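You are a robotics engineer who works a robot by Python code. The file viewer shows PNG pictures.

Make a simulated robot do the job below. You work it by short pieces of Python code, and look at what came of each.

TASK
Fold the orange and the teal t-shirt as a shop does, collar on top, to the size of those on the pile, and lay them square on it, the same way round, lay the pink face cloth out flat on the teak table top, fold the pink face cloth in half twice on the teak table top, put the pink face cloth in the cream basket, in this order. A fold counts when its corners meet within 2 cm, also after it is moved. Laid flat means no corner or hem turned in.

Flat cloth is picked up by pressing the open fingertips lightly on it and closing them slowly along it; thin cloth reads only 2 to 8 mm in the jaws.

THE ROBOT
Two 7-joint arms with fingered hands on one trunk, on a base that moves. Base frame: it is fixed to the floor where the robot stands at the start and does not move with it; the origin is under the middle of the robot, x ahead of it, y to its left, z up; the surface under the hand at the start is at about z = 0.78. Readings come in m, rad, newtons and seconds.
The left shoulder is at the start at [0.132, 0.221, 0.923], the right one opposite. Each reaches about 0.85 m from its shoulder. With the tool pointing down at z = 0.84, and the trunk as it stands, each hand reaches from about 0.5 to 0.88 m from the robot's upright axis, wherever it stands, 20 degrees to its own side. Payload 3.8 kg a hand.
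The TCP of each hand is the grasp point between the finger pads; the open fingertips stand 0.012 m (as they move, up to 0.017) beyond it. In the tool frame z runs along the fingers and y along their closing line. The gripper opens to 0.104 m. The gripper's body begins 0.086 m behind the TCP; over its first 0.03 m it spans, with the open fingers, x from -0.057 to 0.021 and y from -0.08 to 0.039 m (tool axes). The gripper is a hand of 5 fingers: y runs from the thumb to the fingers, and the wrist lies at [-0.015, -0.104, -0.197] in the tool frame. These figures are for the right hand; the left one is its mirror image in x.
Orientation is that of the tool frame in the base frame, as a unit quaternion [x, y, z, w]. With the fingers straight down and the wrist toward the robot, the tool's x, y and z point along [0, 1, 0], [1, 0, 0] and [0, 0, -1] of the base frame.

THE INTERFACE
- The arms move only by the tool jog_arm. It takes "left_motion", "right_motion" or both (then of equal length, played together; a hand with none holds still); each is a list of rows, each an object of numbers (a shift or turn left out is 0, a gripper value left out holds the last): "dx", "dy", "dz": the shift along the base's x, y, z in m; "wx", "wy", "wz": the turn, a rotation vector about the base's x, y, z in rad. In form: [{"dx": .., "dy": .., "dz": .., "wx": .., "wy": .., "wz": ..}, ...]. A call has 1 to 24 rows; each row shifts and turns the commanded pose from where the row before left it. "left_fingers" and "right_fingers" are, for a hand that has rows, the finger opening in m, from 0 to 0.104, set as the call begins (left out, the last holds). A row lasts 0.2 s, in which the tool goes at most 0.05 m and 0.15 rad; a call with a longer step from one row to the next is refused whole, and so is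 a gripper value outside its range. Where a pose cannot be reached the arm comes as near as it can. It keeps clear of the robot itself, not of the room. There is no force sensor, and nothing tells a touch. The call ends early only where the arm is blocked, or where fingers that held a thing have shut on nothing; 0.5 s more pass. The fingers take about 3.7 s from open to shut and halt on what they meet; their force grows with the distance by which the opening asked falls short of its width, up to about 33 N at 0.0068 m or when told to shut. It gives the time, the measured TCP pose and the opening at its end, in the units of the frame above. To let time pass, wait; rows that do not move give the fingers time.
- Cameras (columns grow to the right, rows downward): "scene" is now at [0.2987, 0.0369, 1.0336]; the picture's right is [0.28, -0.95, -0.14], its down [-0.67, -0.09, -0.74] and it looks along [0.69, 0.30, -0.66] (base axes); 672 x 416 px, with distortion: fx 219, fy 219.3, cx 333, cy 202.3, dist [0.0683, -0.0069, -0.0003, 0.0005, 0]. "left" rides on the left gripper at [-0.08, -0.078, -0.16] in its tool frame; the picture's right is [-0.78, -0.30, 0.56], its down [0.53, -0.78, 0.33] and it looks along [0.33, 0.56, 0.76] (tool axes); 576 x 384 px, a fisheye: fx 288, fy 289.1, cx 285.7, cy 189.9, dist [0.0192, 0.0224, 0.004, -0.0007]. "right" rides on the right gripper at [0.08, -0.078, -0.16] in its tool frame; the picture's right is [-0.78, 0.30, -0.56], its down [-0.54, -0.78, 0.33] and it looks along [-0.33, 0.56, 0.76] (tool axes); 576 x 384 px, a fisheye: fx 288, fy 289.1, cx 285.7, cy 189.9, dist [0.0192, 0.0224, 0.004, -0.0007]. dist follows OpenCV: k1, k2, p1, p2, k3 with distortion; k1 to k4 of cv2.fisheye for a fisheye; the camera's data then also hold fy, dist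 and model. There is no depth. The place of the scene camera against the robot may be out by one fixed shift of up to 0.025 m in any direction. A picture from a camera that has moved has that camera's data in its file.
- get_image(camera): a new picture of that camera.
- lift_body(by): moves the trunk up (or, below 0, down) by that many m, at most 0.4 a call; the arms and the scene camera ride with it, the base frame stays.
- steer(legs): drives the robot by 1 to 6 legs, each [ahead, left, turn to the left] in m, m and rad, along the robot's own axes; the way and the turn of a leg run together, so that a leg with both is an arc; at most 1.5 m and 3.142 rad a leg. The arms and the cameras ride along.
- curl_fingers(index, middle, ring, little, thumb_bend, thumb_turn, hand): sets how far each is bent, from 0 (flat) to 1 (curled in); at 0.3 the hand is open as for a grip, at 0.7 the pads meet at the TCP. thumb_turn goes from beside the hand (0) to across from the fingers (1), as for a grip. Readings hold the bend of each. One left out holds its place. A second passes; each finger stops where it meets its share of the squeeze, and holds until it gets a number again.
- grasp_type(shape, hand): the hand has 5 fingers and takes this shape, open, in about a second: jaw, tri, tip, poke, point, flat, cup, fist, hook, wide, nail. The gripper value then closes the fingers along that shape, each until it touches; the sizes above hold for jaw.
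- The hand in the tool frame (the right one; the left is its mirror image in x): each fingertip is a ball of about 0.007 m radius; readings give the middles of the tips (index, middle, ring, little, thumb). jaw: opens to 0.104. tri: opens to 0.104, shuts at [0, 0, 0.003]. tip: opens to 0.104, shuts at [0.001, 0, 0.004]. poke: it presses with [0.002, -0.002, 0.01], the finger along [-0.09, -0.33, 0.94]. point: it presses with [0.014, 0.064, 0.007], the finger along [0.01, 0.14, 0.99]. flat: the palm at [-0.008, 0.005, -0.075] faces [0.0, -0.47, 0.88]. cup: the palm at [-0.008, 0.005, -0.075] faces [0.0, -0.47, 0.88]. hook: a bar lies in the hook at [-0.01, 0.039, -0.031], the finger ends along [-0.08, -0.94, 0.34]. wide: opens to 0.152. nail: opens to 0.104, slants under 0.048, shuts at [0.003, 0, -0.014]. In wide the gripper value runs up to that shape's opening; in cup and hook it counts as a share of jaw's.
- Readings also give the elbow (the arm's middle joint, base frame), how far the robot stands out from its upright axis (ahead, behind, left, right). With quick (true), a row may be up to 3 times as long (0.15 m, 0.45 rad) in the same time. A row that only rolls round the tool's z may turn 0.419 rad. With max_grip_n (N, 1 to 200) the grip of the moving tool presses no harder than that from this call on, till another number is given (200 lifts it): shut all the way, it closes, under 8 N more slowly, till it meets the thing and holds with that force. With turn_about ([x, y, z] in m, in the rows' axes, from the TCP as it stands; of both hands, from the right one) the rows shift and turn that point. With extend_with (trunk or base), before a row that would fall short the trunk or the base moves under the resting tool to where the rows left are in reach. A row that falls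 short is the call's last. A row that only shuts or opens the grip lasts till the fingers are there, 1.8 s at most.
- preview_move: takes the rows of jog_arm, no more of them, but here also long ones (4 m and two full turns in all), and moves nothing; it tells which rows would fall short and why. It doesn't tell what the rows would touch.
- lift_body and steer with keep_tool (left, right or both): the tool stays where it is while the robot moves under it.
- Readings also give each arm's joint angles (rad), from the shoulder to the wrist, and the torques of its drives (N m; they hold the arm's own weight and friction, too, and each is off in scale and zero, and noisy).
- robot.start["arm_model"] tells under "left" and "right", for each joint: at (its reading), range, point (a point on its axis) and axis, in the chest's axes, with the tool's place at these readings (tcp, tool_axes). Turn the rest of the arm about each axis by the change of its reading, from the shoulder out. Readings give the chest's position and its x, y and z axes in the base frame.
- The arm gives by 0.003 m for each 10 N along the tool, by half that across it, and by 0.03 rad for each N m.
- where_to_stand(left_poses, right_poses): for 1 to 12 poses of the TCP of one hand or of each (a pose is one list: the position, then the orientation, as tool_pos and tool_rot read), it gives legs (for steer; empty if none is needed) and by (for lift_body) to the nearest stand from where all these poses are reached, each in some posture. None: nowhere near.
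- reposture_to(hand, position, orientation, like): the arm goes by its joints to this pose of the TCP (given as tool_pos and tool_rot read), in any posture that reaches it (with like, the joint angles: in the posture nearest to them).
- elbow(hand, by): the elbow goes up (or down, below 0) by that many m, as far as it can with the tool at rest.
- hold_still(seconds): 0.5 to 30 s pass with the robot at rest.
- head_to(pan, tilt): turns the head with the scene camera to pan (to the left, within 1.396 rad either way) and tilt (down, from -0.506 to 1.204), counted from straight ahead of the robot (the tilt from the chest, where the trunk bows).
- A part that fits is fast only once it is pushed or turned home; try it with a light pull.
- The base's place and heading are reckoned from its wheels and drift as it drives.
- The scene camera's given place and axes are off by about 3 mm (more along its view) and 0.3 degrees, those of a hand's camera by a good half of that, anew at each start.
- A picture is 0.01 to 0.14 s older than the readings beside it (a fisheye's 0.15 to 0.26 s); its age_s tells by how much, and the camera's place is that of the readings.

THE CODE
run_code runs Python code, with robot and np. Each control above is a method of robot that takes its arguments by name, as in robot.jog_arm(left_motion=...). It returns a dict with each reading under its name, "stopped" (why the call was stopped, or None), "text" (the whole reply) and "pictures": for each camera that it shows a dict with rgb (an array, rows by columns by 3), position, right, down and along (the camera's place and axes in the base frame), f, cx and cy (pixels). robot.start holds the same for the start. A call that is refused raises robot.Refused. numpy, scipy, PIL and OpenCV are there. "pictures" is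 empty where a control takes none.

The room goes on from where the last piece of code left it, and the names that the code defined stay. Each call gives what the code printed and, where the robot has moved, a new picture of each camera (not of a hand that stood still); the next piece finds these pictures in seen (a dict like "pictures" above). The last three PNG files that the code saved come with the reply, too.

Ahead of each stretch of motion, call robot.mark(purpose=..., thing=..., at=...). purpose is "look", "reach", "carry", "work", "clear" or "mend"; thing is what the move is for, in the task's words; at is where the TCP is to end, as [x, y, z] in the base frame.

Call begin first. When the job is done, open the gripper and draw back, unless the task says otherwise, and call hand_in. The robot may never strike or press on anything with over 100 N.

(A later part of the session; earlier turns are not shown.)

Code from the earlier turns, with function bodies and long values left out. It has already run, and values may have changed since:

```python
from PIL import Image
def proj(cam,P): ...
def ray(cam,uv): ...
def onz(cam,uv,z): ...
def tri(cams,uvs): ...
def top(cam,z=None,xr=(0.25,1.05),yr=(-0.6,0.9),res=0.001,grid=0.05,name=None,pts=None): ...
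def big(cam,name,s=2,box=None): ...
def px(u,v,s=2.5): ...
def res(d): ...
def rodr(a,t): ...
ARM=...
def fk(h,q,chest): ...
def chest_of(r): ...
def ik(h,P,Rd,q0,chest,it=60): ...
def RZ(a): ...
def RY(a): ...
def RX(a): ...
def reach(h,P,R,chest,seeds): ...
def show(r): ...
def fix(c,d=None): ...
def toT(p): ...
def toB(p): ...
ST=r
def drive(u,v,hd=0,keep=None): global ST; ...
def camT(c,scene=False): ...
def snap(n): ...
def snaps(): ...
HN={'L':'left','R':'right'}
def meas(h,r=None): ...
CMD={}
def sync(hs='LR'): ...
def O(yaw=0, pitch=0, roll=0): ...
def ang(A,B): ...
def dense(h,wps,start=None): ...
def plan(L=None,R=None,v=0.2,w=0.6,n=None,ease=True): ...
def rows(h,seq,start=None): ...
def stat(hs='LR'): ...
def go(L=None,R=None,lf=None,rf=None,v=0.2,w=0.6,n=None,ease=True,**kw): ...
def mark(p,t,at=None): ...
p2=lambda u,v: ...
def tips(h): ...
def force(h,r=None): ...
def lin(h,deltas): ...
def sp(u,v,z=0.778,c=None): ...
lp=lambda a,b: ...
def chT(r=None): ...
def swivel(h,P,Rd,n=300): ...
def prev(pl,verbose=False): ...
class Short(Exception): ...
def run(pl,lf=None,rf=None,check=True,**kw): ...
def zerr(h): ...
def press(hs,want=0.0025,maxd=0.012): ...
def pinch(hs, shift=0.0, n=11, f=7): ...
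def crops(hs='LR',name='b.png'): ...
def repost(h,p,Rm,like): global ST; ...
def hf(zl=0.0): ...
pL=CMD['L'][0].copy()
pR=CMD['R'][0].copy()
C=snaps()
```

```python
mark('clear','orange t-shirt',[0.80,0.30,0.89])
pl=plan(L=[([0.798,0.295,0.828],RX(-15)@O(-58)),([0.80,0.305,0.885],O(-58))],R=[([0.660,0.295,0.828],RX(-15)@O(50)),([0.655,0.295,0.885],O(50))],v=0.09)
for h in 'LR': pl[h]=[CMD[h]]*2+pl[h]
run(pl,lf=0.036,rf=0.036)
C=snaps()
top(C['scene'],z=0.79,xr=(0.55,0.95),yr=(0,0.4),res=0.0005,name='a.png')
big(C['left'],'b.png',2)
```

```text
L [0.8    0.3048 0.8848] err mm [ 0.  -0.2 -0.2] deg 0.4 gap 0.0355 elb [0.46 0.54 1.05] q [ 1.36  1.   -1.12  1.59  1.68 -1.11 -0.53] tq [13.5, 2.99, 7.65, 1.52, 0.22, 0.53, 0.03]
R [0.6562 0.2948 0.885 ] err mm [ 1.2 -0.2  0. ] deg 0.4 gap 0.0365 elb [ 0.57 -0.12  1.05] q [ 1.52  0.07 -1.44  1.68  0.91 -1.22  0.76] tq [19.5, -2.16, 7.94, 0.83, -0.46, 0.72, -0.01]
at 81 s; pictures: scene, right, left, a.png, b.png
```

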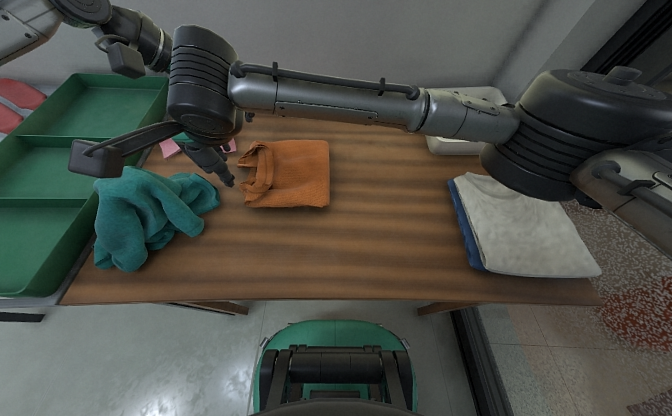

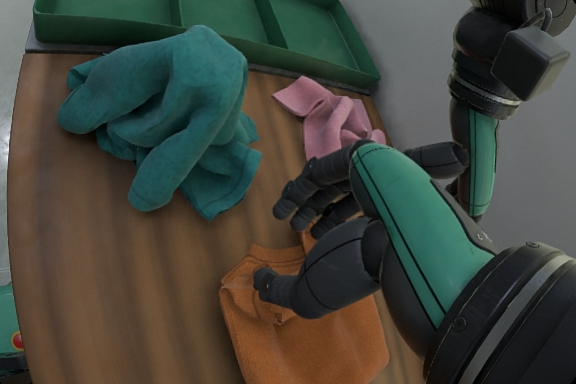

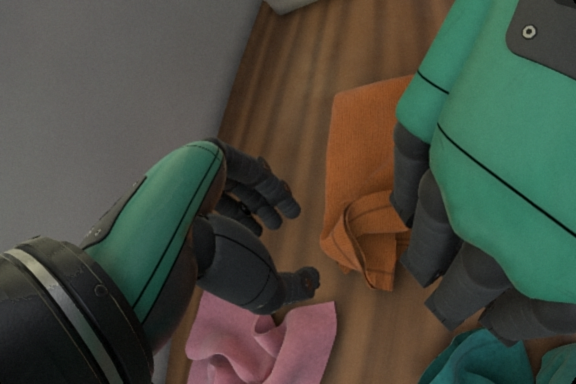

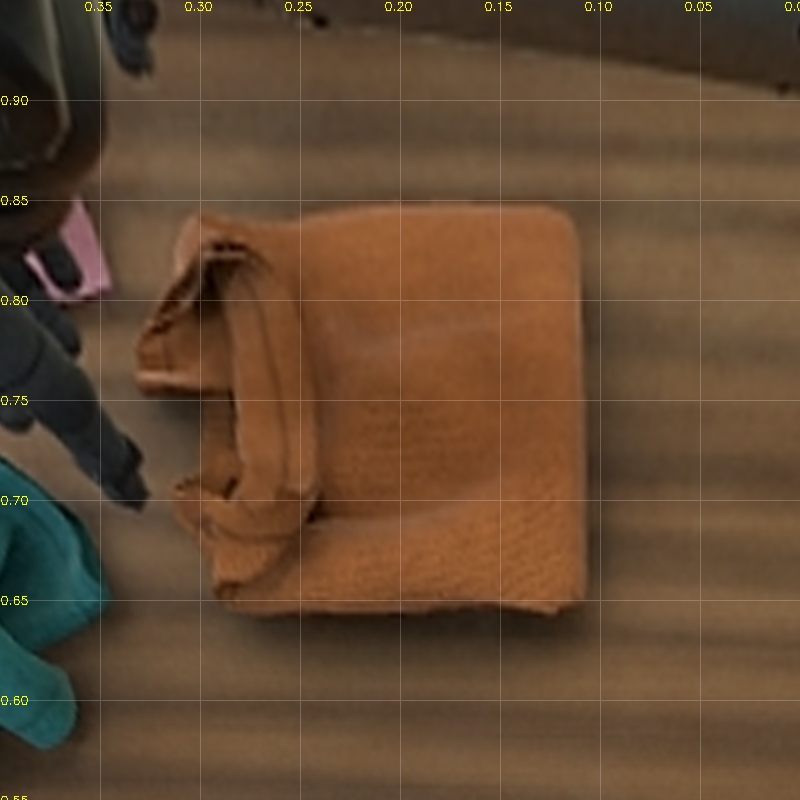

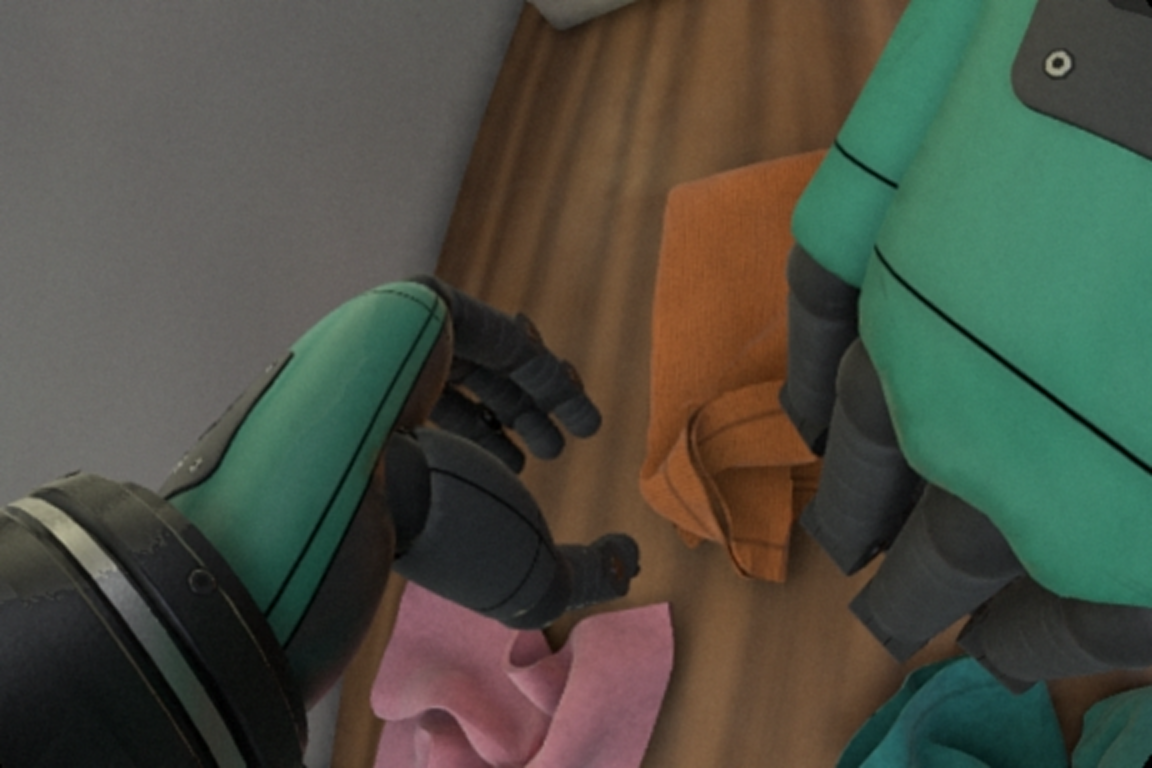

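```python
def multi(cams,zs,xr,yr,res=0.0005,name='a.png'):
    Image.fromarray(np.vstack([np.hstack([top(c,z=z,xr=xr,yr=yr,res=res) for c in cams]) for z in zs])).save(name)
multi([C['scene'],C['left'],C['right']],[0.805,0.82],(0.62,0.87),(0.08,0.35))
```

```text
at 81 s; pictures: a.png
```

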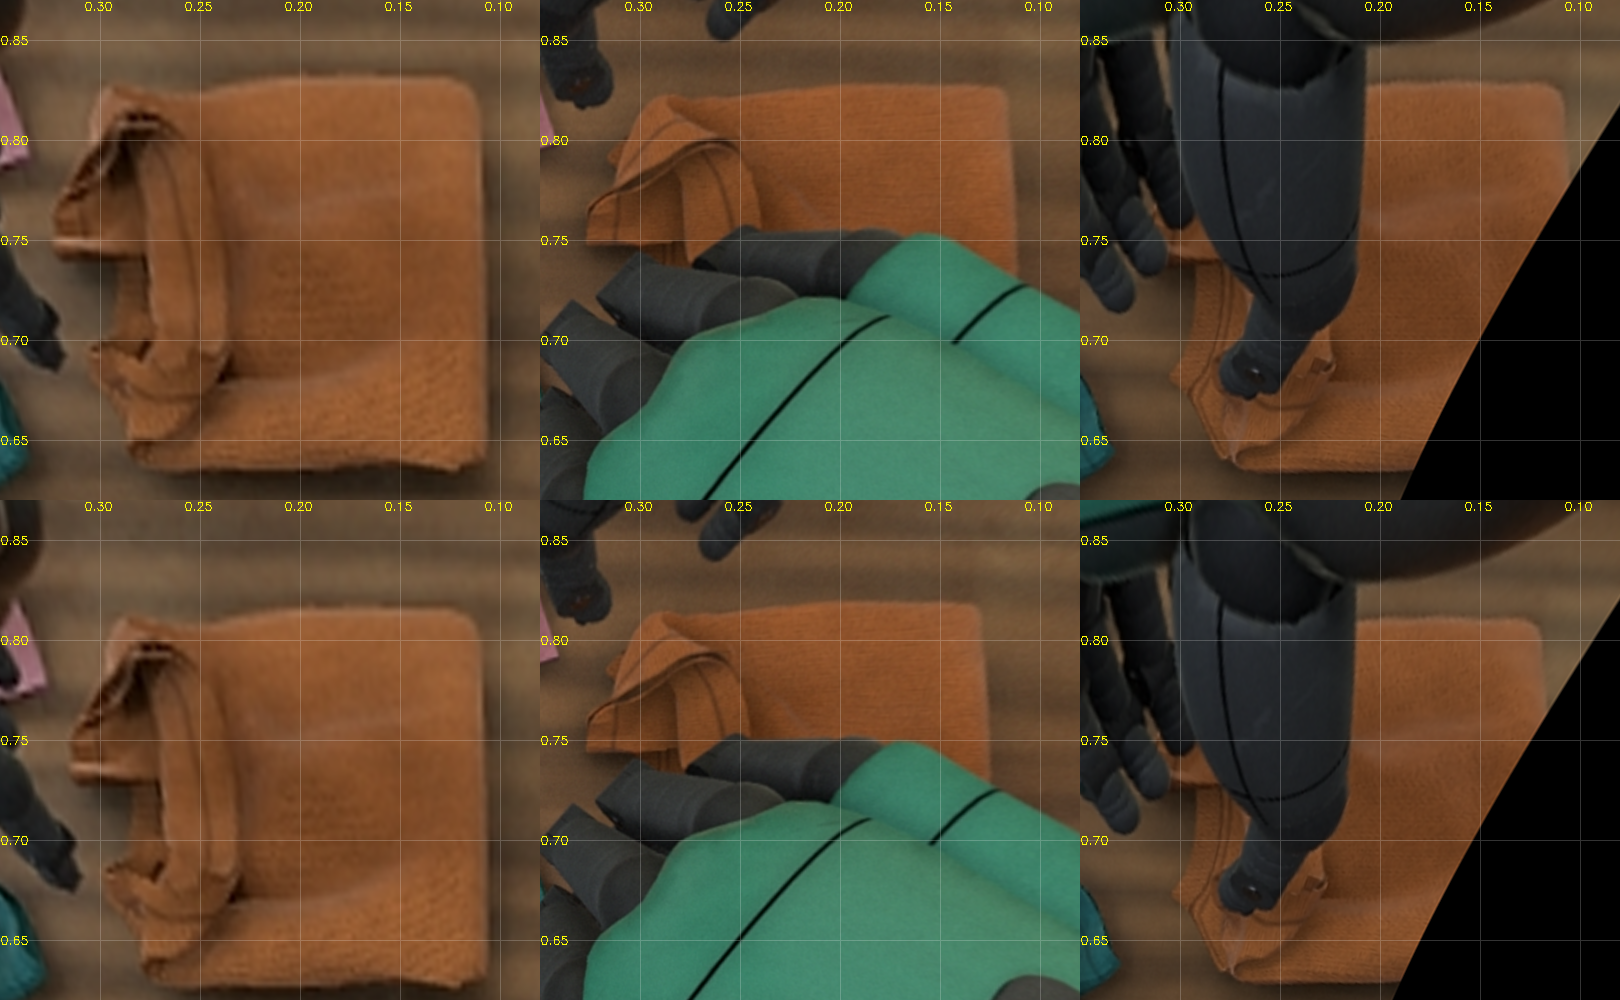

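```python
mark('work','orange t-shirt',[0.735,0.34,0.81])
OL=O(-90,-20)
pl=plan(L=[([0.775,0.285,0.875],O(-75,-10)),([0.735,0.259,0.835],OL),([0.735,0.259,0.816],OL)],R=[([0.645,0.19,0.895],O(20)),([0.64,0.10,0.895],O(-15)),([0.64,0.09,0.895],O(-20))],v=0.16)
run(pl,lf=0.016)
crops('L')
go(L=[[0.735,0.30,0.814],[0.735,0.338,0.812],[0.745,0.345,0.86]],v=0.08)
C=snaps()
multi([C['scene'],C['left']],[0.80],(0.60,0.89),(0.05,0.38))
```

```text
L [0.735  0.2589 0.8159] err mm [-0.  -0.1 -0.1] deg 0.3 gap 0.0155 elb [0.5  0.5  1.04] q [ 1.41  0.82 -1.32  1.64  1.55 -1.37 -0.8 ] tq [12.92, 1.86, 7.56, 1.05, 0.15, 0.32, -0.05]
R [0.641  0.0904 0.895 ] err mm [1.  0.4 0. ] deg 0.2 gap 0.0365 elb [ 0.57 -0.22  1.08] q [ 1.67  0.39 -1.55  2.15  0.91 -1.91  2.  ] tq [16.47, -0.25, 7.14, 0.76, -0.76, -0.53, 0.0]
L [0.7449 0.3445 0.8599] err mm [-0.1 -0.5 -0.1] deg 0.3 gap 0.0155 elb [0.47 0.54 1.06] q [ 1.45  0.96 -1.25  1.59  1.65 -1.47 -0.98] tq [13.41, 1.68, 7.7, 0.73, 0.34, 0.12, 0.01]
at 86 s; pictures: scene, right, left, b.png, a.png
```

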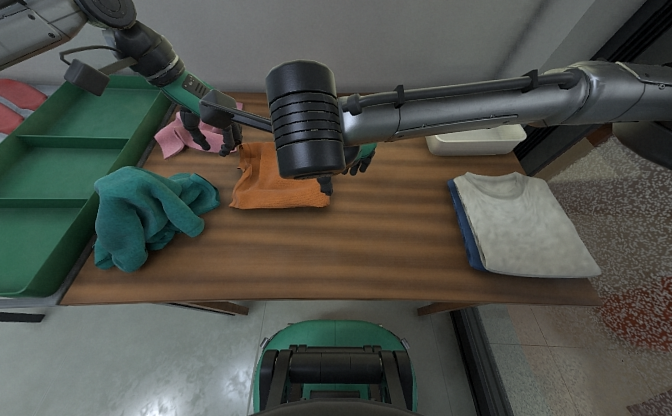

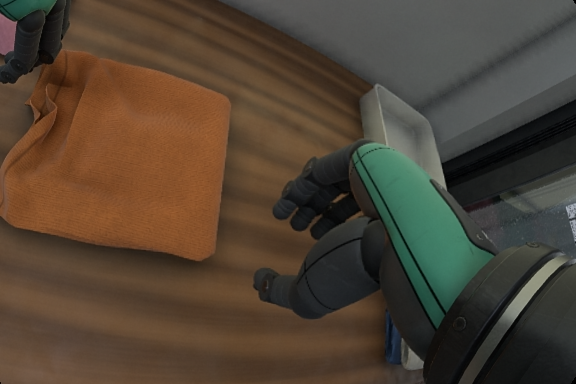

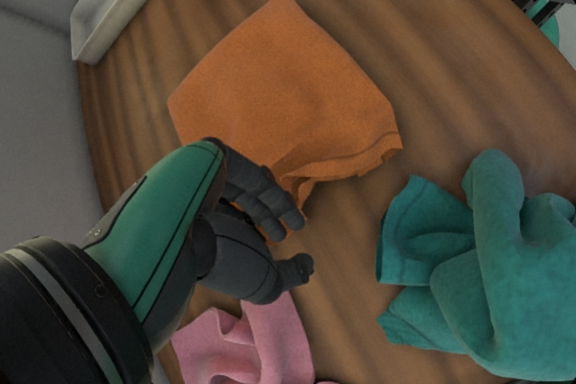

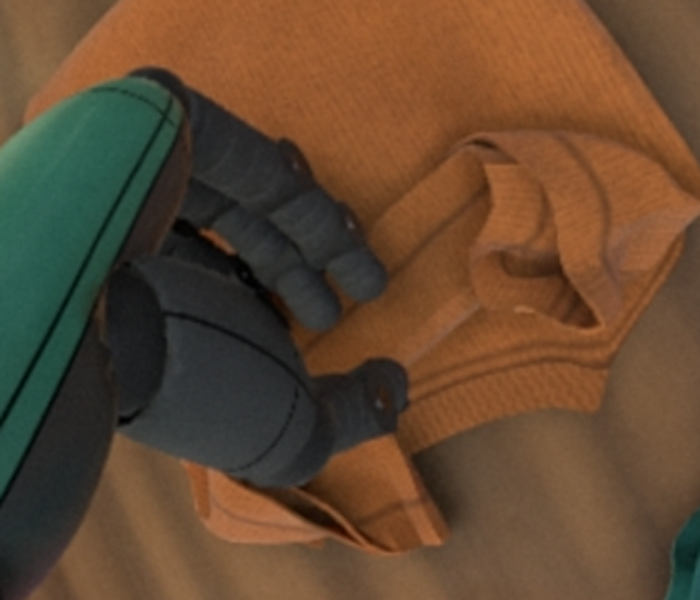

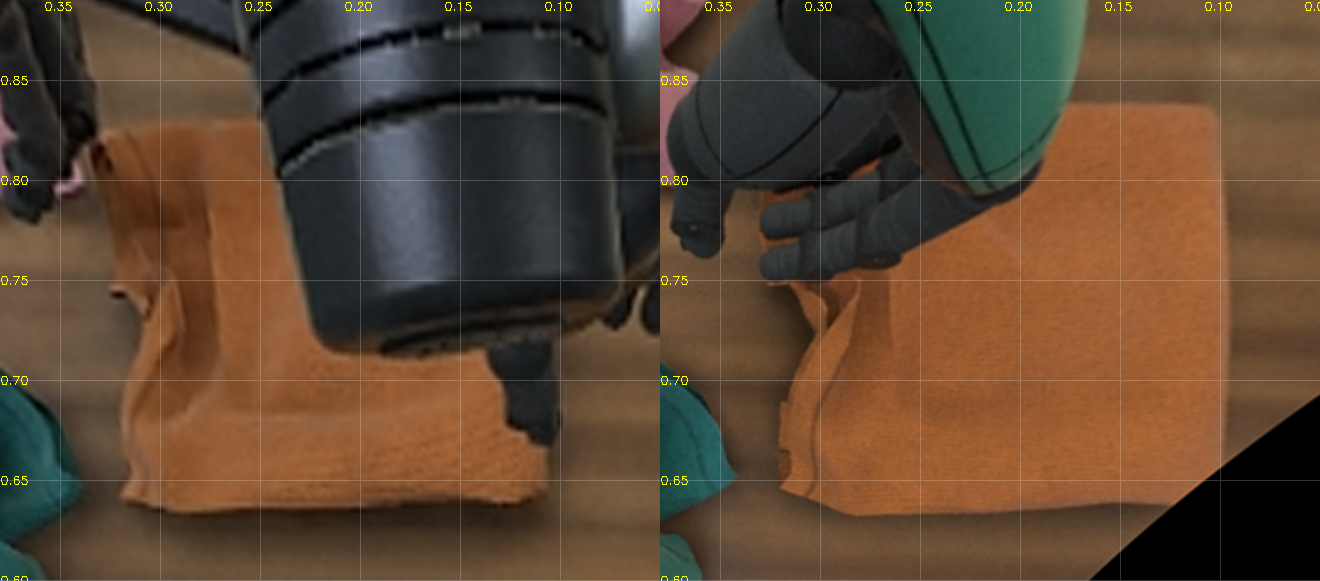

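```python
def chest_at(u,v,hd,loc=None):
    # chest pose (table frame) for a base pose, with the present trunk
    x,y,h=ST['robot x, y, heading'];cp,cR=chest_of(ST);Rb=RZ(np.degrees(h))
    lp=Rb.T@(cp-[x,y,0]);lR=Rb.T@cR
    if loc is not None: lp,lR=loc
    return RZ(hd)@lp+[u,v,0],RZ(hd)@lR
def camp(h,p,Rm): return p+Rm@np.array([-0.08 if h=='L' else 0.08,-0.078,-0.16])
def simpath(base,Lw,Rw,loc=None,q0=None):
    ch=chest_at(*base,loc=loc);q={h:np.array(q0[h] if q0 else ST[HN[h]+'_joint angles']) for h in 'LR'}
    for i in range(len(Lw or Rw)):
        s='';cs=[]
        for h,w in (('L',Lw),('R',Rw)):
            if not w: continue
            p,Rm=w[i];p=np.array(p,float)
            q[h],e,pt=ik(HN[h],p,Rm,q[h],ch,100);rg=ARM[HN[h]]['rg']
            m=np.minimum(q[h]-rg[:,0],rg[:,1]-q[h])
            s+=' %s e%.3f m%.2f(j%d) elb%s wr%s'%(h,e,m.min(),m.argmin()+1,pt[3].round(2),pt[5].round(2));cs.append(camp(h,p,Rm))
        print(i,s,'cams %.3f'%np.linalg.norm(cs[0]-cs[1]) if len(cs)>1 else '')
def pair(c,hd,half,tl=-40,tr=30,z=None):
    c=np.array(c,float);e=RZ(hd)@[0,1,0]
    return (c+e*half,O(hd+tl)),(c-e*half,O(hd+tr))
keys=[([0.733,0.12,0.795],-90),([0.733,0.16,0.92],-90),([0.733,0.15,1.05],-85),([0.74,0.0,1.06],-45),([0.75,-0.2,1.06],-10),([0.76,-0.262,1.04],0),([0.64,-0.262,0.94],0),([0.52,-0.262,0.83],0)]
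LW=[pair(c,hd,0.07)[0] for c,hd in keys];RW=[pair(c,hd,0.07)[1] for c,hd in keys]
for b in [(0.21,0.16,-25),(0.22,0.10,-20),(0.22,0.091,0)]:
    print(b);simpath(b,LW,RW)
```

```text
(0.21, 0.16, -25)
0  L e0.000 m0.55(j6) elb[0.63 0.4  1.02] wr[0.88 0.19 0.99] R e0.000 m0.15(j2) elb[ 0.46 -0.09  1.05] wr[0.6  0.2  0.99] cams 0.099
1  L e0.000 m0.35(j6) elb[0.63 0.44 1.07] wr[0.88 0.23 1.12] R e0.000 m0.03(j2) elb[ 0.47 -0.06  1.14] wr[0.6  0.24 1.12] cams 0.099
2  L e0.000 m0.19(j6) elb[0.64 0.42 1.12] wr[0.87 0.23 1.25] R e0.000 m0.10(j6) elb[ 0.44 -0.07  1.23] wr[0.59 0.22 1.25] cams 0.099
3  L e0.000 m0.63(j6) elb[0.64 0.42 1.13] wr[0.8  0.15 1.26] R e0.000 m0.58(j6) elb[ 0.36 -0.27  1.21] wr[ 0.59 -0.04  1.26] cams 0.099
4  L e0.000 m0.71(j6) elb[0.64 0.27 1.17] wr[ 0.71 -0.04  1.26] R e0.000 m0.76(j6) elb[ 0.33 -0.31  1.16] wr[ 0.64 -0.32  1.26] cams 0.099
5  L e0.000 m0.47(j2) elb[0.62 0.2  1.17] wr[ 0.69 -0.11  1.24] R e0.000 m0.52(j4) elb[ 0.38 -0.27  1.16] wr[ 0.68 -0.4   1.24] cams 0.099
6  L e0.000 m0.51(j2) elb[0.63 0.21 1.13] wr[ 0.57 -0.11  1.14] R e0.000 m0.86(j6) elb[ 0.23 -0.36  1.1 ] wr[ 0.56 -0.4   1.14] cams 0.099
7  L e0.000 m0.35(j2) elb[0.61 0.17 1.09] wr[ 0.45 -0.11  1.03] R e0.000 m0.69(j4) elb[ 0.12 -0.36  1.09] wr[ 0.44 -0.4   1.03] cams 0.099
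(0.22, 0.1, -20)
0  L e0.000 m0.51(j6) elb[0.62 0.39 1.02] wr[0.88 0.19 0.99] R e0.000 m0.06(j2) elb[ 0.49 -0.1   1.05] wr[0.6  0.2  0.99] cams 0.099
1  L e0.000 m0.31(j6) elb[0.62 0.42 1.07] wr[0.88 0.23 1.12] R e0.020 m0.03(j2) elb[ 0.49 -0.09  1.15] wr[0.59 0.22 1.12] cams 0.099
2  L e0.000 m0.14(j6) elb[0.63 0.4  1.12] wr[0.87 0.23 1.25] R e0.000 m0.03(j2) elb[ 0.46 -0.08  1.24] wr[0.59 0.22 1.25] cams 0.099
3  L e0.000 m0.61(j6) elb[0.63 0.4  1.12] wr[0.8  0.15 1.26] R e0.000 m0.53(j6) elb[ 0.41 -0.31  1.22] wr[ 0.59 -0.04  1.26] cams 0.099
4  L e0.000 m0.70(j6) elb[0.65 0.27 1.16] wr[ 0.71 -0.04  1.26] R e0.000 m0.81(j6) elb[ 0.34 -0.39  1.16] wr[ 0.64 -0.32  1.26] cams 0.099
5  L e0.000 m0.57(j2) elb[0.63 0.2  1.17] wr[ 0.69 -0.11  1.24] R e0.000 m0.75(j6) elb[ 0.36 -0.38  1.15] wr[ 0.68 -0.4   1.24] cams 0.099
6  L e0.000 m0.59(j2) elb[0.64 0.21 1.14] wr[ 0.57 -0.11  1.14] R e0.000 m0.75(j4) elb[ 0.23 -0.42  1.11] wr[ 0.56 -0.4   1.14] cams 0.099
7  L e0.000 m0.41(j2) elb[0.62 0.16 1.09] wr[ 0.45 -0.11  1.03] R e0.000 m0.42(j4) elb[ 0.12 -0.41  1.11] wr[ 0.44 -0.4   1.03] cams 0.099
(0.22, 0.091, 0)
0  L e0.000 m0.35(j6) elb[0.57 0.29 1.04] wr[0.88 0.19 0.99] R e0.000 m0.11(j6) elb[ 0.58 -0.11  1.08] wr[0.6  0.2  0.99] cams 0.099
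1  L e0.000 m0.19(j6) elb[0.58 0.35 1.09] wr[0.88 0.23 1.12] R e0.000 m0.07(j6) elb[ 0.57 -0.08  1.17] wr[0.6  0.24 1.12] cams 0.099
2  L e0.000 m0.06(j6) elb[0.58 0.33 1.15] wr[0.87 0.23 1.25] R e0.000 m0.05(j6) elb[ 0.53 -0.1   1.26] wr[0.59 0.22 1.25] cams 0.099
3  L e0.000 m0.59(j6) elb[0.57 0.37 1.14] wr[0.8  0.15 1.26] R e0.000 m0.36(j4) elb[ 0.46 -0.34  1.22] wr[ 0.59 -0.04  1.26] cams 0.099
4  L e0.000 m0.27(j2) elb[0.56 0.24 1.18] wr[ 0.71 -0.04  1.26] R e0.000 m0.67(j1) elb[ 0.35 -0.42  1.14] wr[ 0.64 -0.32  1.26] cams 0.099
5  L e0.004 m0.04(j2) elb[0.54 0.18 1.19] wr[ 0.69 -0.11  1.24] R e0.000 m0.73(j1) elb[ 0.36 -0.41  1.14] wr[ 0.68 -0.4   1.24] cams 0.099
6  L e0.000 m0.16(j2) elb[0.55 0.21 1.19] wr[ 0.57 -0.11  1.14] R e0.000 m0.49(j4) elb[ 0.23 -0.42  1.08] wr[ 0.56 -0.4   1.14] cams 0.099
7  L e0.000 m0.09(j2) elb[0.55 0.19 1.09] wr[ 0.45 -0.11  1.03] R e0.000 m0.21(j2) elb[ 0.11 -0.36  1.04] wr[ 0.44 -0.4   1.03] cams 0.099
at 86 s; pictures: none, as the robot has not moved
```

```python
mark('reach','orange t-shirt',[0.797,0.111,0.79])
drive(0.21,0.185,-25);sync();stat()
C=snaps()
top(C['scene'],z=0.80,xr=(0.43,0.93),yr=(-0.42,0.38),res=0.0006,name='a.png')
top(C['right'],z=0.80,xr=(0.43,0.93),yr=(-0.42,0.38),res=0.0006,name='b.png')
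top(C['left'],z=0.80,xr=(0.43,0.93),yr=(-0.42,0.38),res=0.0006,name='c.png')
```

```text
base [0.211 0.185 0.   ] -25.76 None
L [0.7927 0.1838 0.8596] err mm [0. 0. 0.] deg 0.0 gap 0.0155 elb [0.63 0.48 1.06] q [ 1.45  0.96 -1.25  1.59  1.65 -1.47 -0.98] tq [12.91, 2.36, 7.59, 1.05, 0.3, 0.18, 0.0]
R [5.874e-01 1.000e-04 8.944e-01] err mm [0. 0. 0.] deg 0.0 gap 0.0365 elb [ 0.39 -0.24  1.09] q [ 1.66  0.4  -1.56  2.15  0.91 -1.91  1.99] tq [17.71, -0.58, 7.29, 0.58, -0.65, -0.45, 0.02]
at 88 s; pictures: scene, right, left, a.png, b.png, c.png
```

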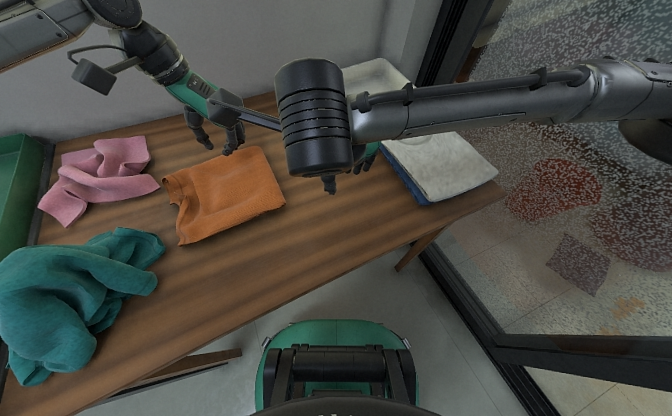

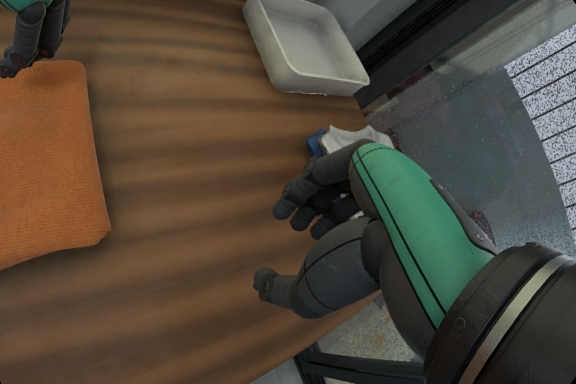

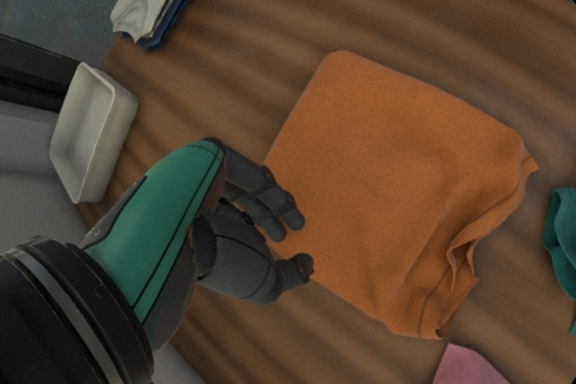

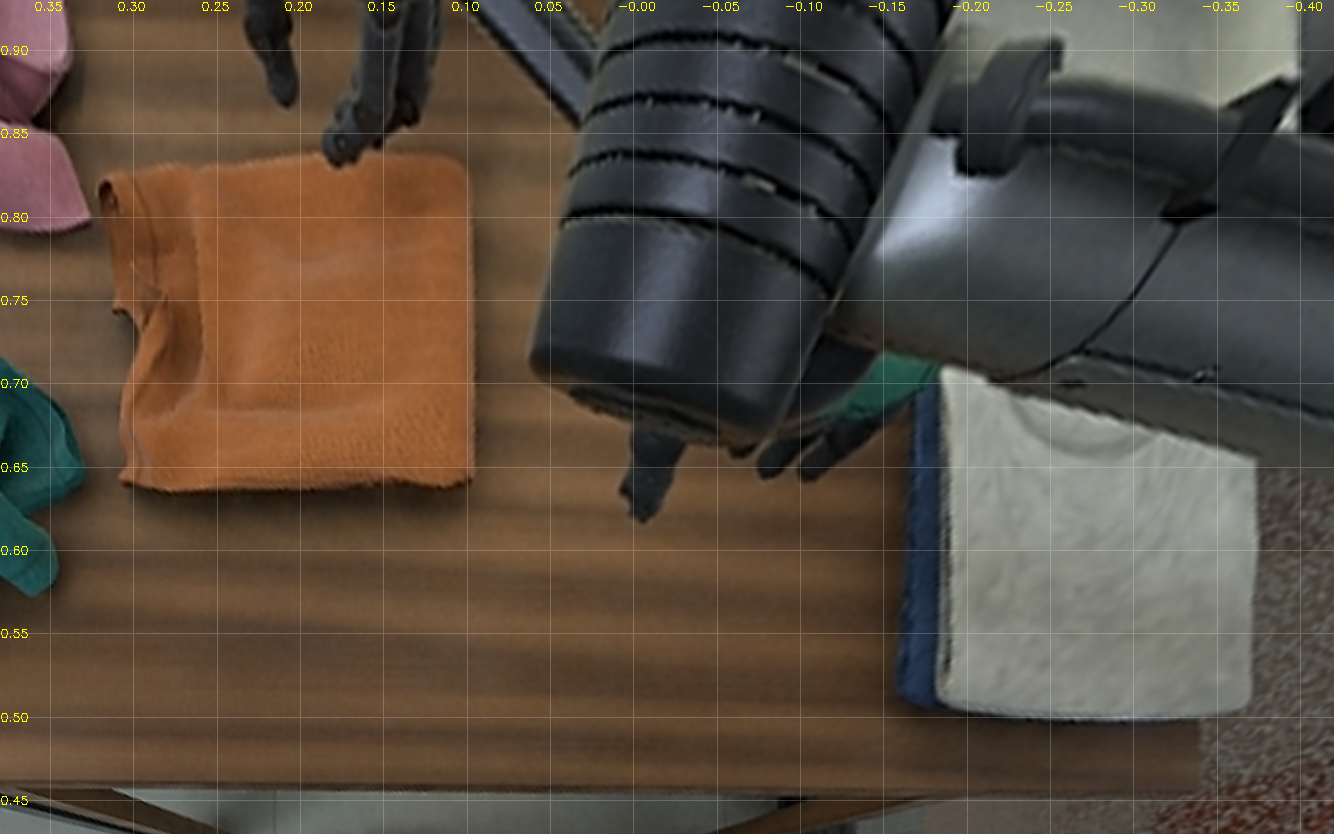

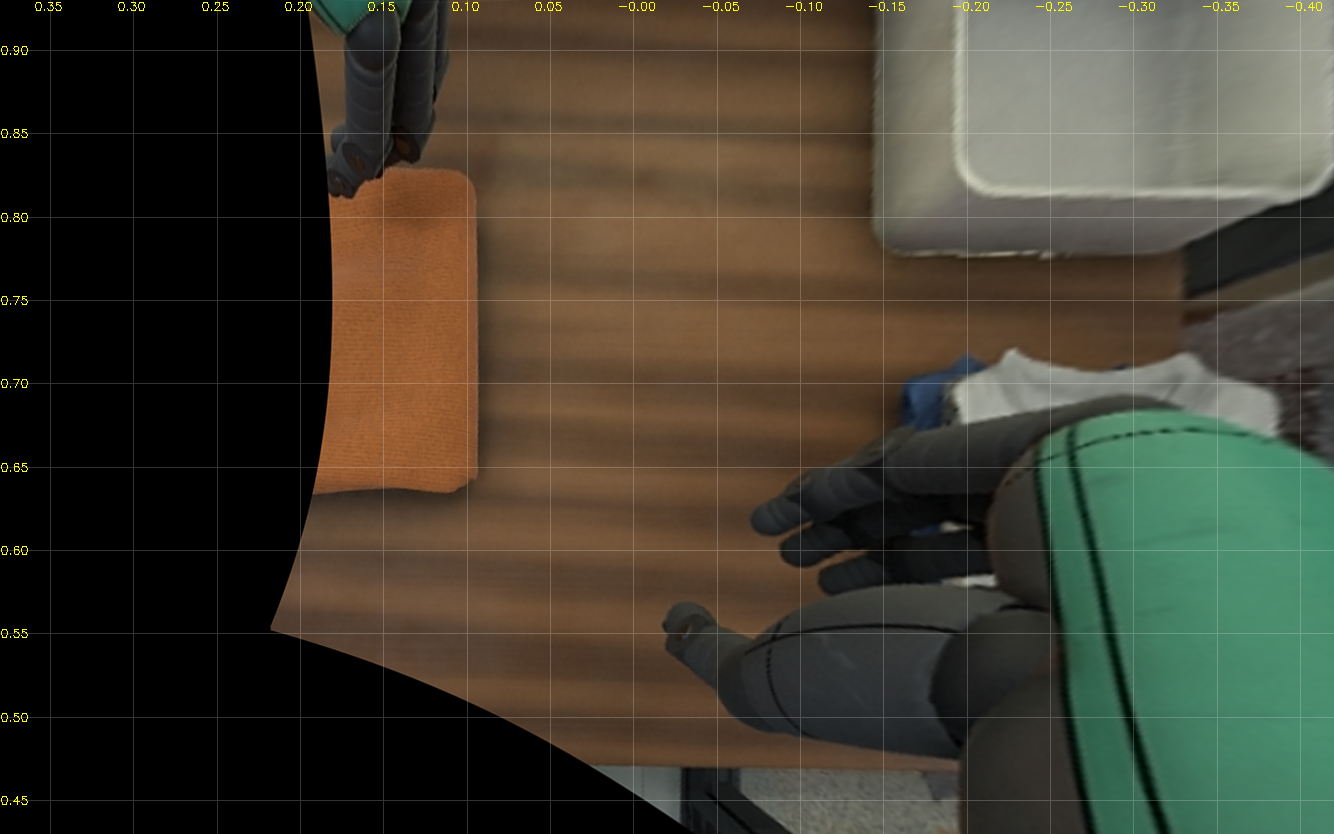

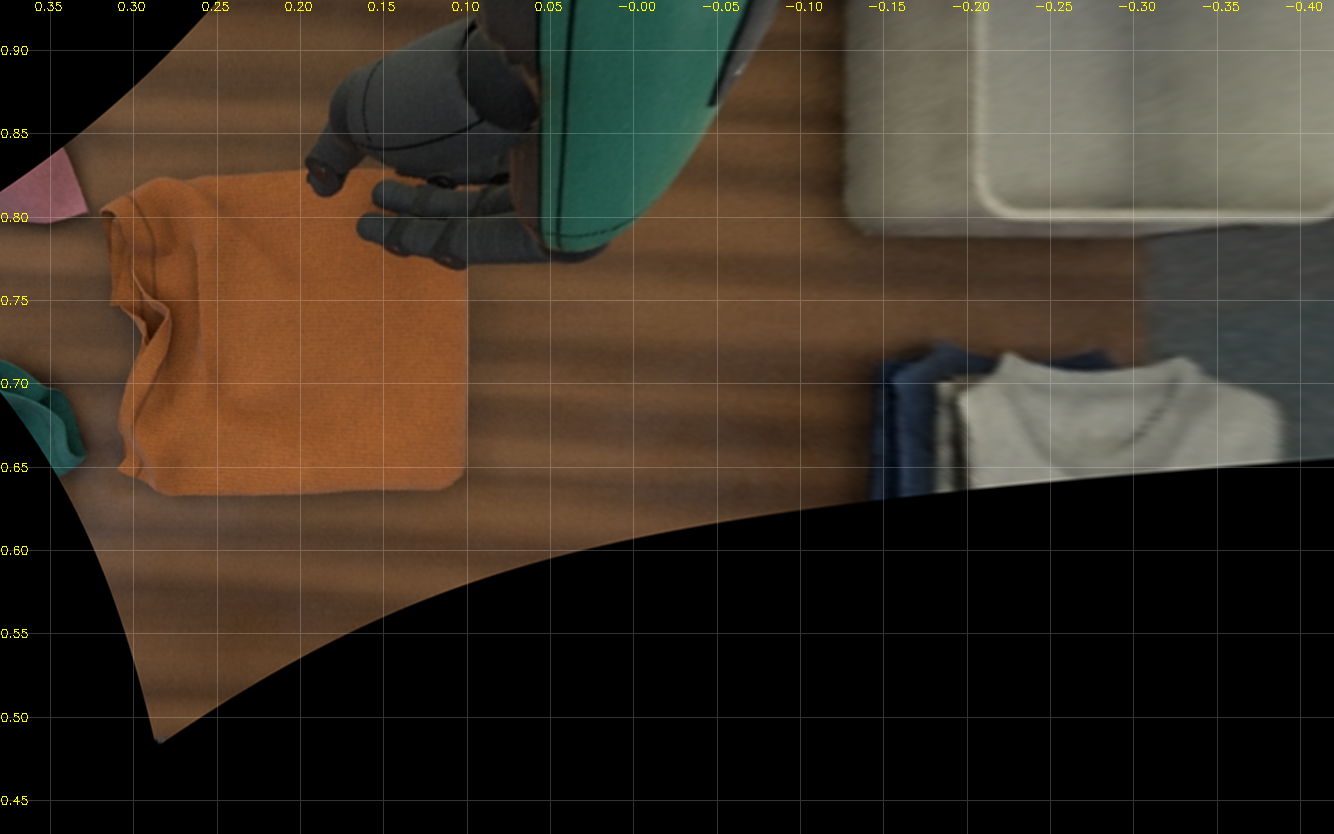

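```python
keys=[([0.731,0.112,0.795],-90),([0.731,0.135,0.92],-88),([0.733,0.12,1.04],-78),([0.74,-0.02,1.065],-42),([0.75,-0.2,1.065],-10),([0.755,-0.264,1.04],0),([0.64,-0.264,0.94],0),([0.515,-0.264,0.83],0)]
LW=[pair(c,hd,0.07)[0] for c,hd in keys];RW=[pair(c,hd,0.07)[1] for c,hd in keys]
La=[([0.797,0.125,0.86],O(-128,-6)),([0.797,0.103,0.822],O(-130))];Ra=[([0.645,0.08,0.865],O(-56)),([0.664,0.103,0.822],O(-60))]
print(prev(plan(La+LW,Ra+RW),True))
```

```text
every row is in reach
True
at 88 s; pictures: scene
```

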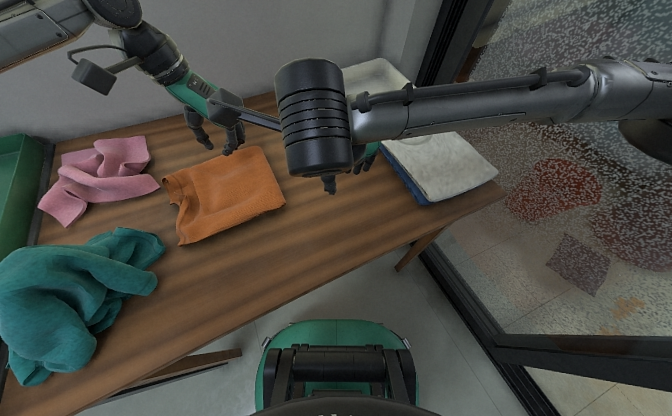

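```python
go(La,Ra,lf=0.036,v=0.14)
C=snaps()
Image.fromarray(np.hstack([top(C['left'],z=0.797,xr=(0.6,0.87),yr=(0.03,0.25),res=0.0003,pts=tips('L')),top(C['right'],z=0.797,xr=(0.6,0.87),yr=(0.03,0.25),res=0.0003,pts=tips('R'))])).save('a.png')
top(C['scene'],z=0.81,xr=(0.45,0.8),yr=(-0.42,-0.1),res=0.0004,name='b.png')
```

```text
L [0.7963 0.104  0.8218] err mm [-0.7  1.  -0.2] deg 0.3 gap 0.0346 elb [0.64 0.41 1.03] q [ 1.36  0.71 -1.18  1.19  1.89 -1.46 -1.43] tq [14.78, 2.03, 7.01, 1.64, 0.74, 0.04, -0.03]
R [0.6636 0.1043 0.8227] err mm [-0.4  1.3  0.7] deg 0.2 gap 0.0365 elb [ 0.46 -0.11  1.06] q [ 1.58 -0.13 -1.69  1.51  0.9  -1.87  2.2 ] tq [18.35, -1.14, 6.91, 0.69, -0.56, -0.7, 0.03]
at 90 s; pictures: scene, right, left, a.png, b.png
```

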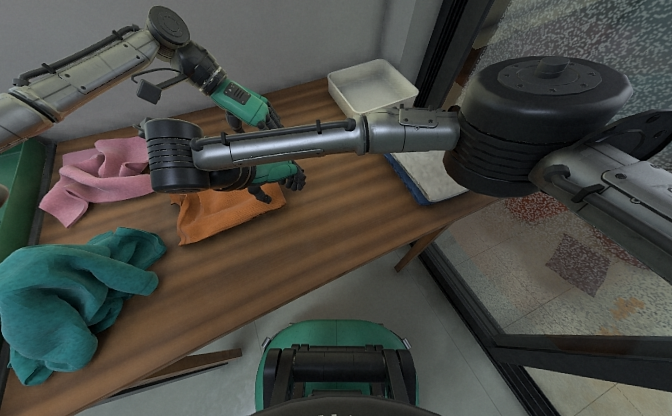

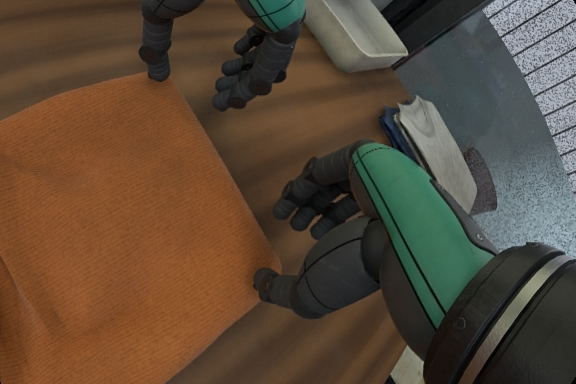

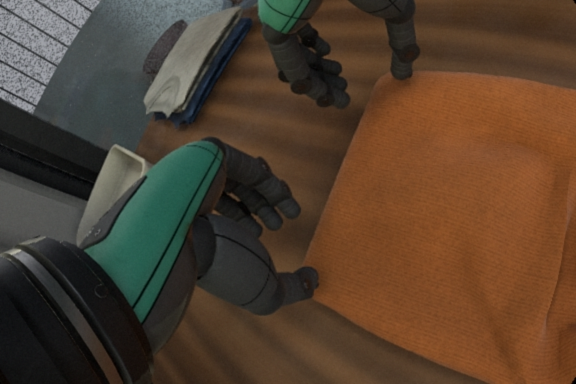

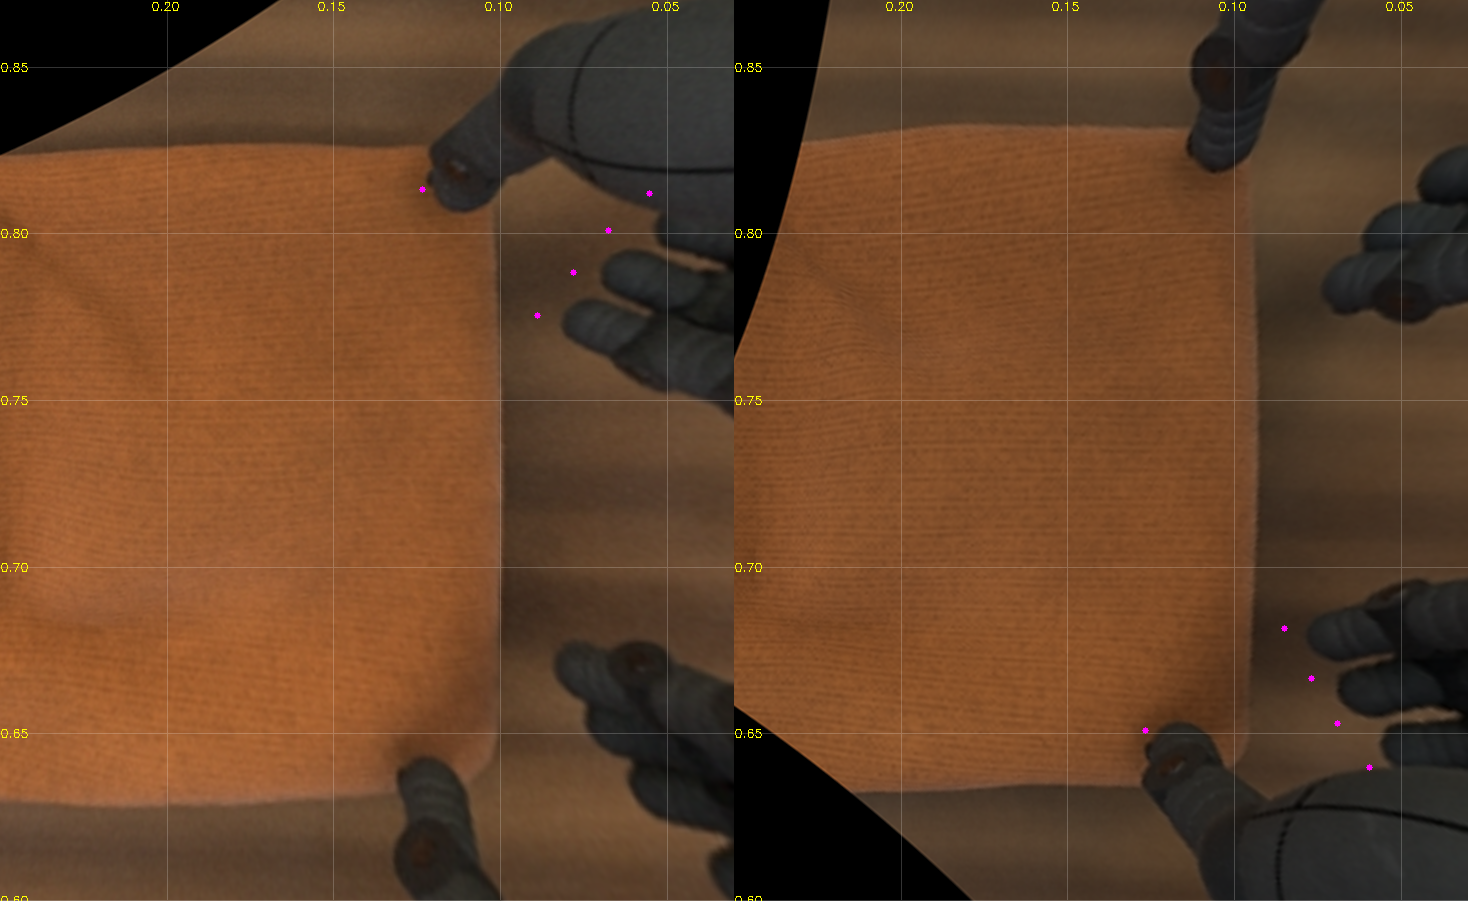

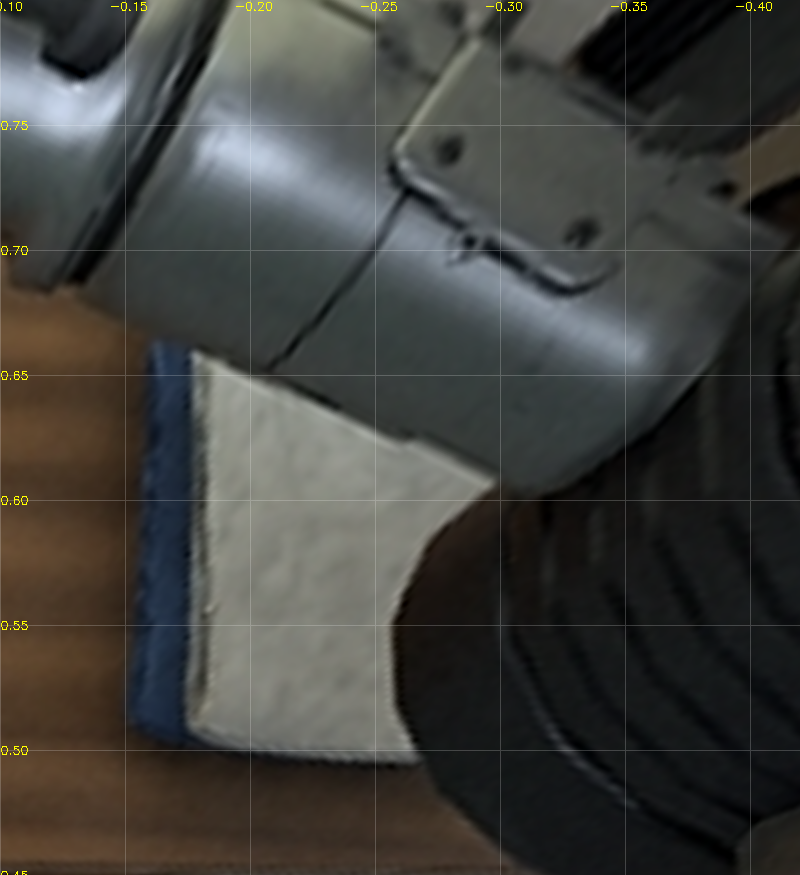

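```python
go(L=[[0.796,0.107,0.793]],R=[[0.664,0.101,0.793]],v=0.06)
press('LR')
pinch('LR',shift=-0.008,n=12,f=9)
crops(name='a.png')
mark('carry','orange t-shirt',[0.515,-0.264,0.83])
pL=CMD['L'][0].copy();pR=CMD['R'][0].copy();print(pL,pR)
go(L=[pL+[0.001,0.005,0.025],pL+[0.003,0.018,0.075]],R=[pR+[-0.001,0.005,0.025],pR+[-0.003,0.018,0.075]],v=0.1)
for h in 'LR': print(ST[HN[h]+'_fingertips'])
crops()
```

```text
L [0.7953 0.1078 0.7966] err mm [-0.7  0.8  3.6] deg 0.4 gap 0.0351 elb [0.64 0.41 1.02] q [ 1.32  0.7  -1.19  1.18  1.87 -1.43 -1.46] tq [12.1, 2.35, 4.4, 1.51, 0.16, 0.07, 0.0]
R [0.6633 0.1019 0.7947] err mm [-0.7  0.9  1.7] deg 0.1 gap 0.0371 elb [ 0.45 -0.11  1.03] q [ 1.5  -0.12 -1.69  1.49  0.81 -1.86  2.18] tq [15.37, -1.86, 5.82, 1.17, -0.24, -0.64, 0.03]
L [0.7953 0.1078 0.7966] err mm [-0.7  0.8  3.6] deg 0.4 gap 0.0351 elb [0.64 0.41 1.02] q [ 1.32  0.7  -1.19  1.18  1.87 -1.43 -1.46] tq [12.1, 2.35, 4.4, 1.51, 0.16, 0.07, 0.0]
R [0.6633 0.1019 0.7947] err mm [-0.7  0.9  1.7] deg 0.1 gap 0.0371 elb [ 0.45 -0.11  1.03] q [ 1.5  -0.12 -1.69  1.49  0.81 -1.86  2.18] tq [15.37, -1.86, 5.82, 1.17, -0.24, -0.64, 0.03]
L [0.8    0.1136 0.7957] err mm [-1.1  0.4  2.7] deg 0.3 gap 0.0 elb [0.64 0.41 1.02] q [ 1.32  0.71 -1.18  1.15  1.88 -1.44 -1.48] tq [12.9, 3.13, 5.05, 0.94, -0.14, 0.1, -0.09]
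R [0.6605 0.109  0.7957] err mm [0.5 1.  2.7] deg 0.1 gap 0.0 elb [ 0.45 -0.1   1.03] q [ 1.49 -0.14 -1.69  1.48  0.8  -1.87  2.19] tq [14.07, -2.15, 4.86, 0.77, 0.24, -0.29, -0.03]
L [[-0.0053, 0.0016, 0.0024], [0.0111, -0.0013, 0.0024], [0.027, -0.0005, -0.0006], [0.0425, 0.0015, -0.0118], [0.0002, -0.0068, 0.0008]]
R [[0.0063, 0.0038, 0.0046], [-0.0117, 0.002, 0.0051], [-0.0267, -0.0002, 0.0014], [-0.0435, 0.0012, -0.0122], [0.0002, -0.0155, 0.0034]]
[0.8011423  0.11312836 0.793     ] [0.66      0.1079282 0.793    ]
L [0.8035 0.1332 0.8678] err mm [-0.7  2.  -0.2] deg 0.3 gap 0.0 elb [0.64 0.43 1.04] q [ 1.4   0.78 -1.12  1.24  1.91 -1.56 -1.4 ] tq [14.43, 1.55, 6.72, 1.45, 0.66, 0.06, 0.0]
R [0.657  0.127  0.8683] err mm [-0.   1.1  0.3] deg 0.1 gap 0.0 elb [ 0.46 -0.09  1.08] q [ 1.64 -0.18 -1.61  1.52  0.95 -1.96  2.2 ] tq [17.24, -1.3, 7.05, 0.49, -0.59, -0.61, 0.03]
[[-0.0061, 0.0022, 0.0034], [0.0112, 0.0007, 0.0025], [0.0264, 0.0029, -0.0004], [0.0419, 0.0053, -0.0127], [-0.0002, -0.0088, 0.0021]]
[[0.0063, 0.0038, 0.0046], [-0.0117, 0.002, 0.0051], [-0.0267, -0.0002, 0.0014], [-0.0435, 0.0012, -0.0122], [0.0002, -0.0155, 0.0034]]
at 95 s; pictures: scene, right, left, a.png, b.png
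```

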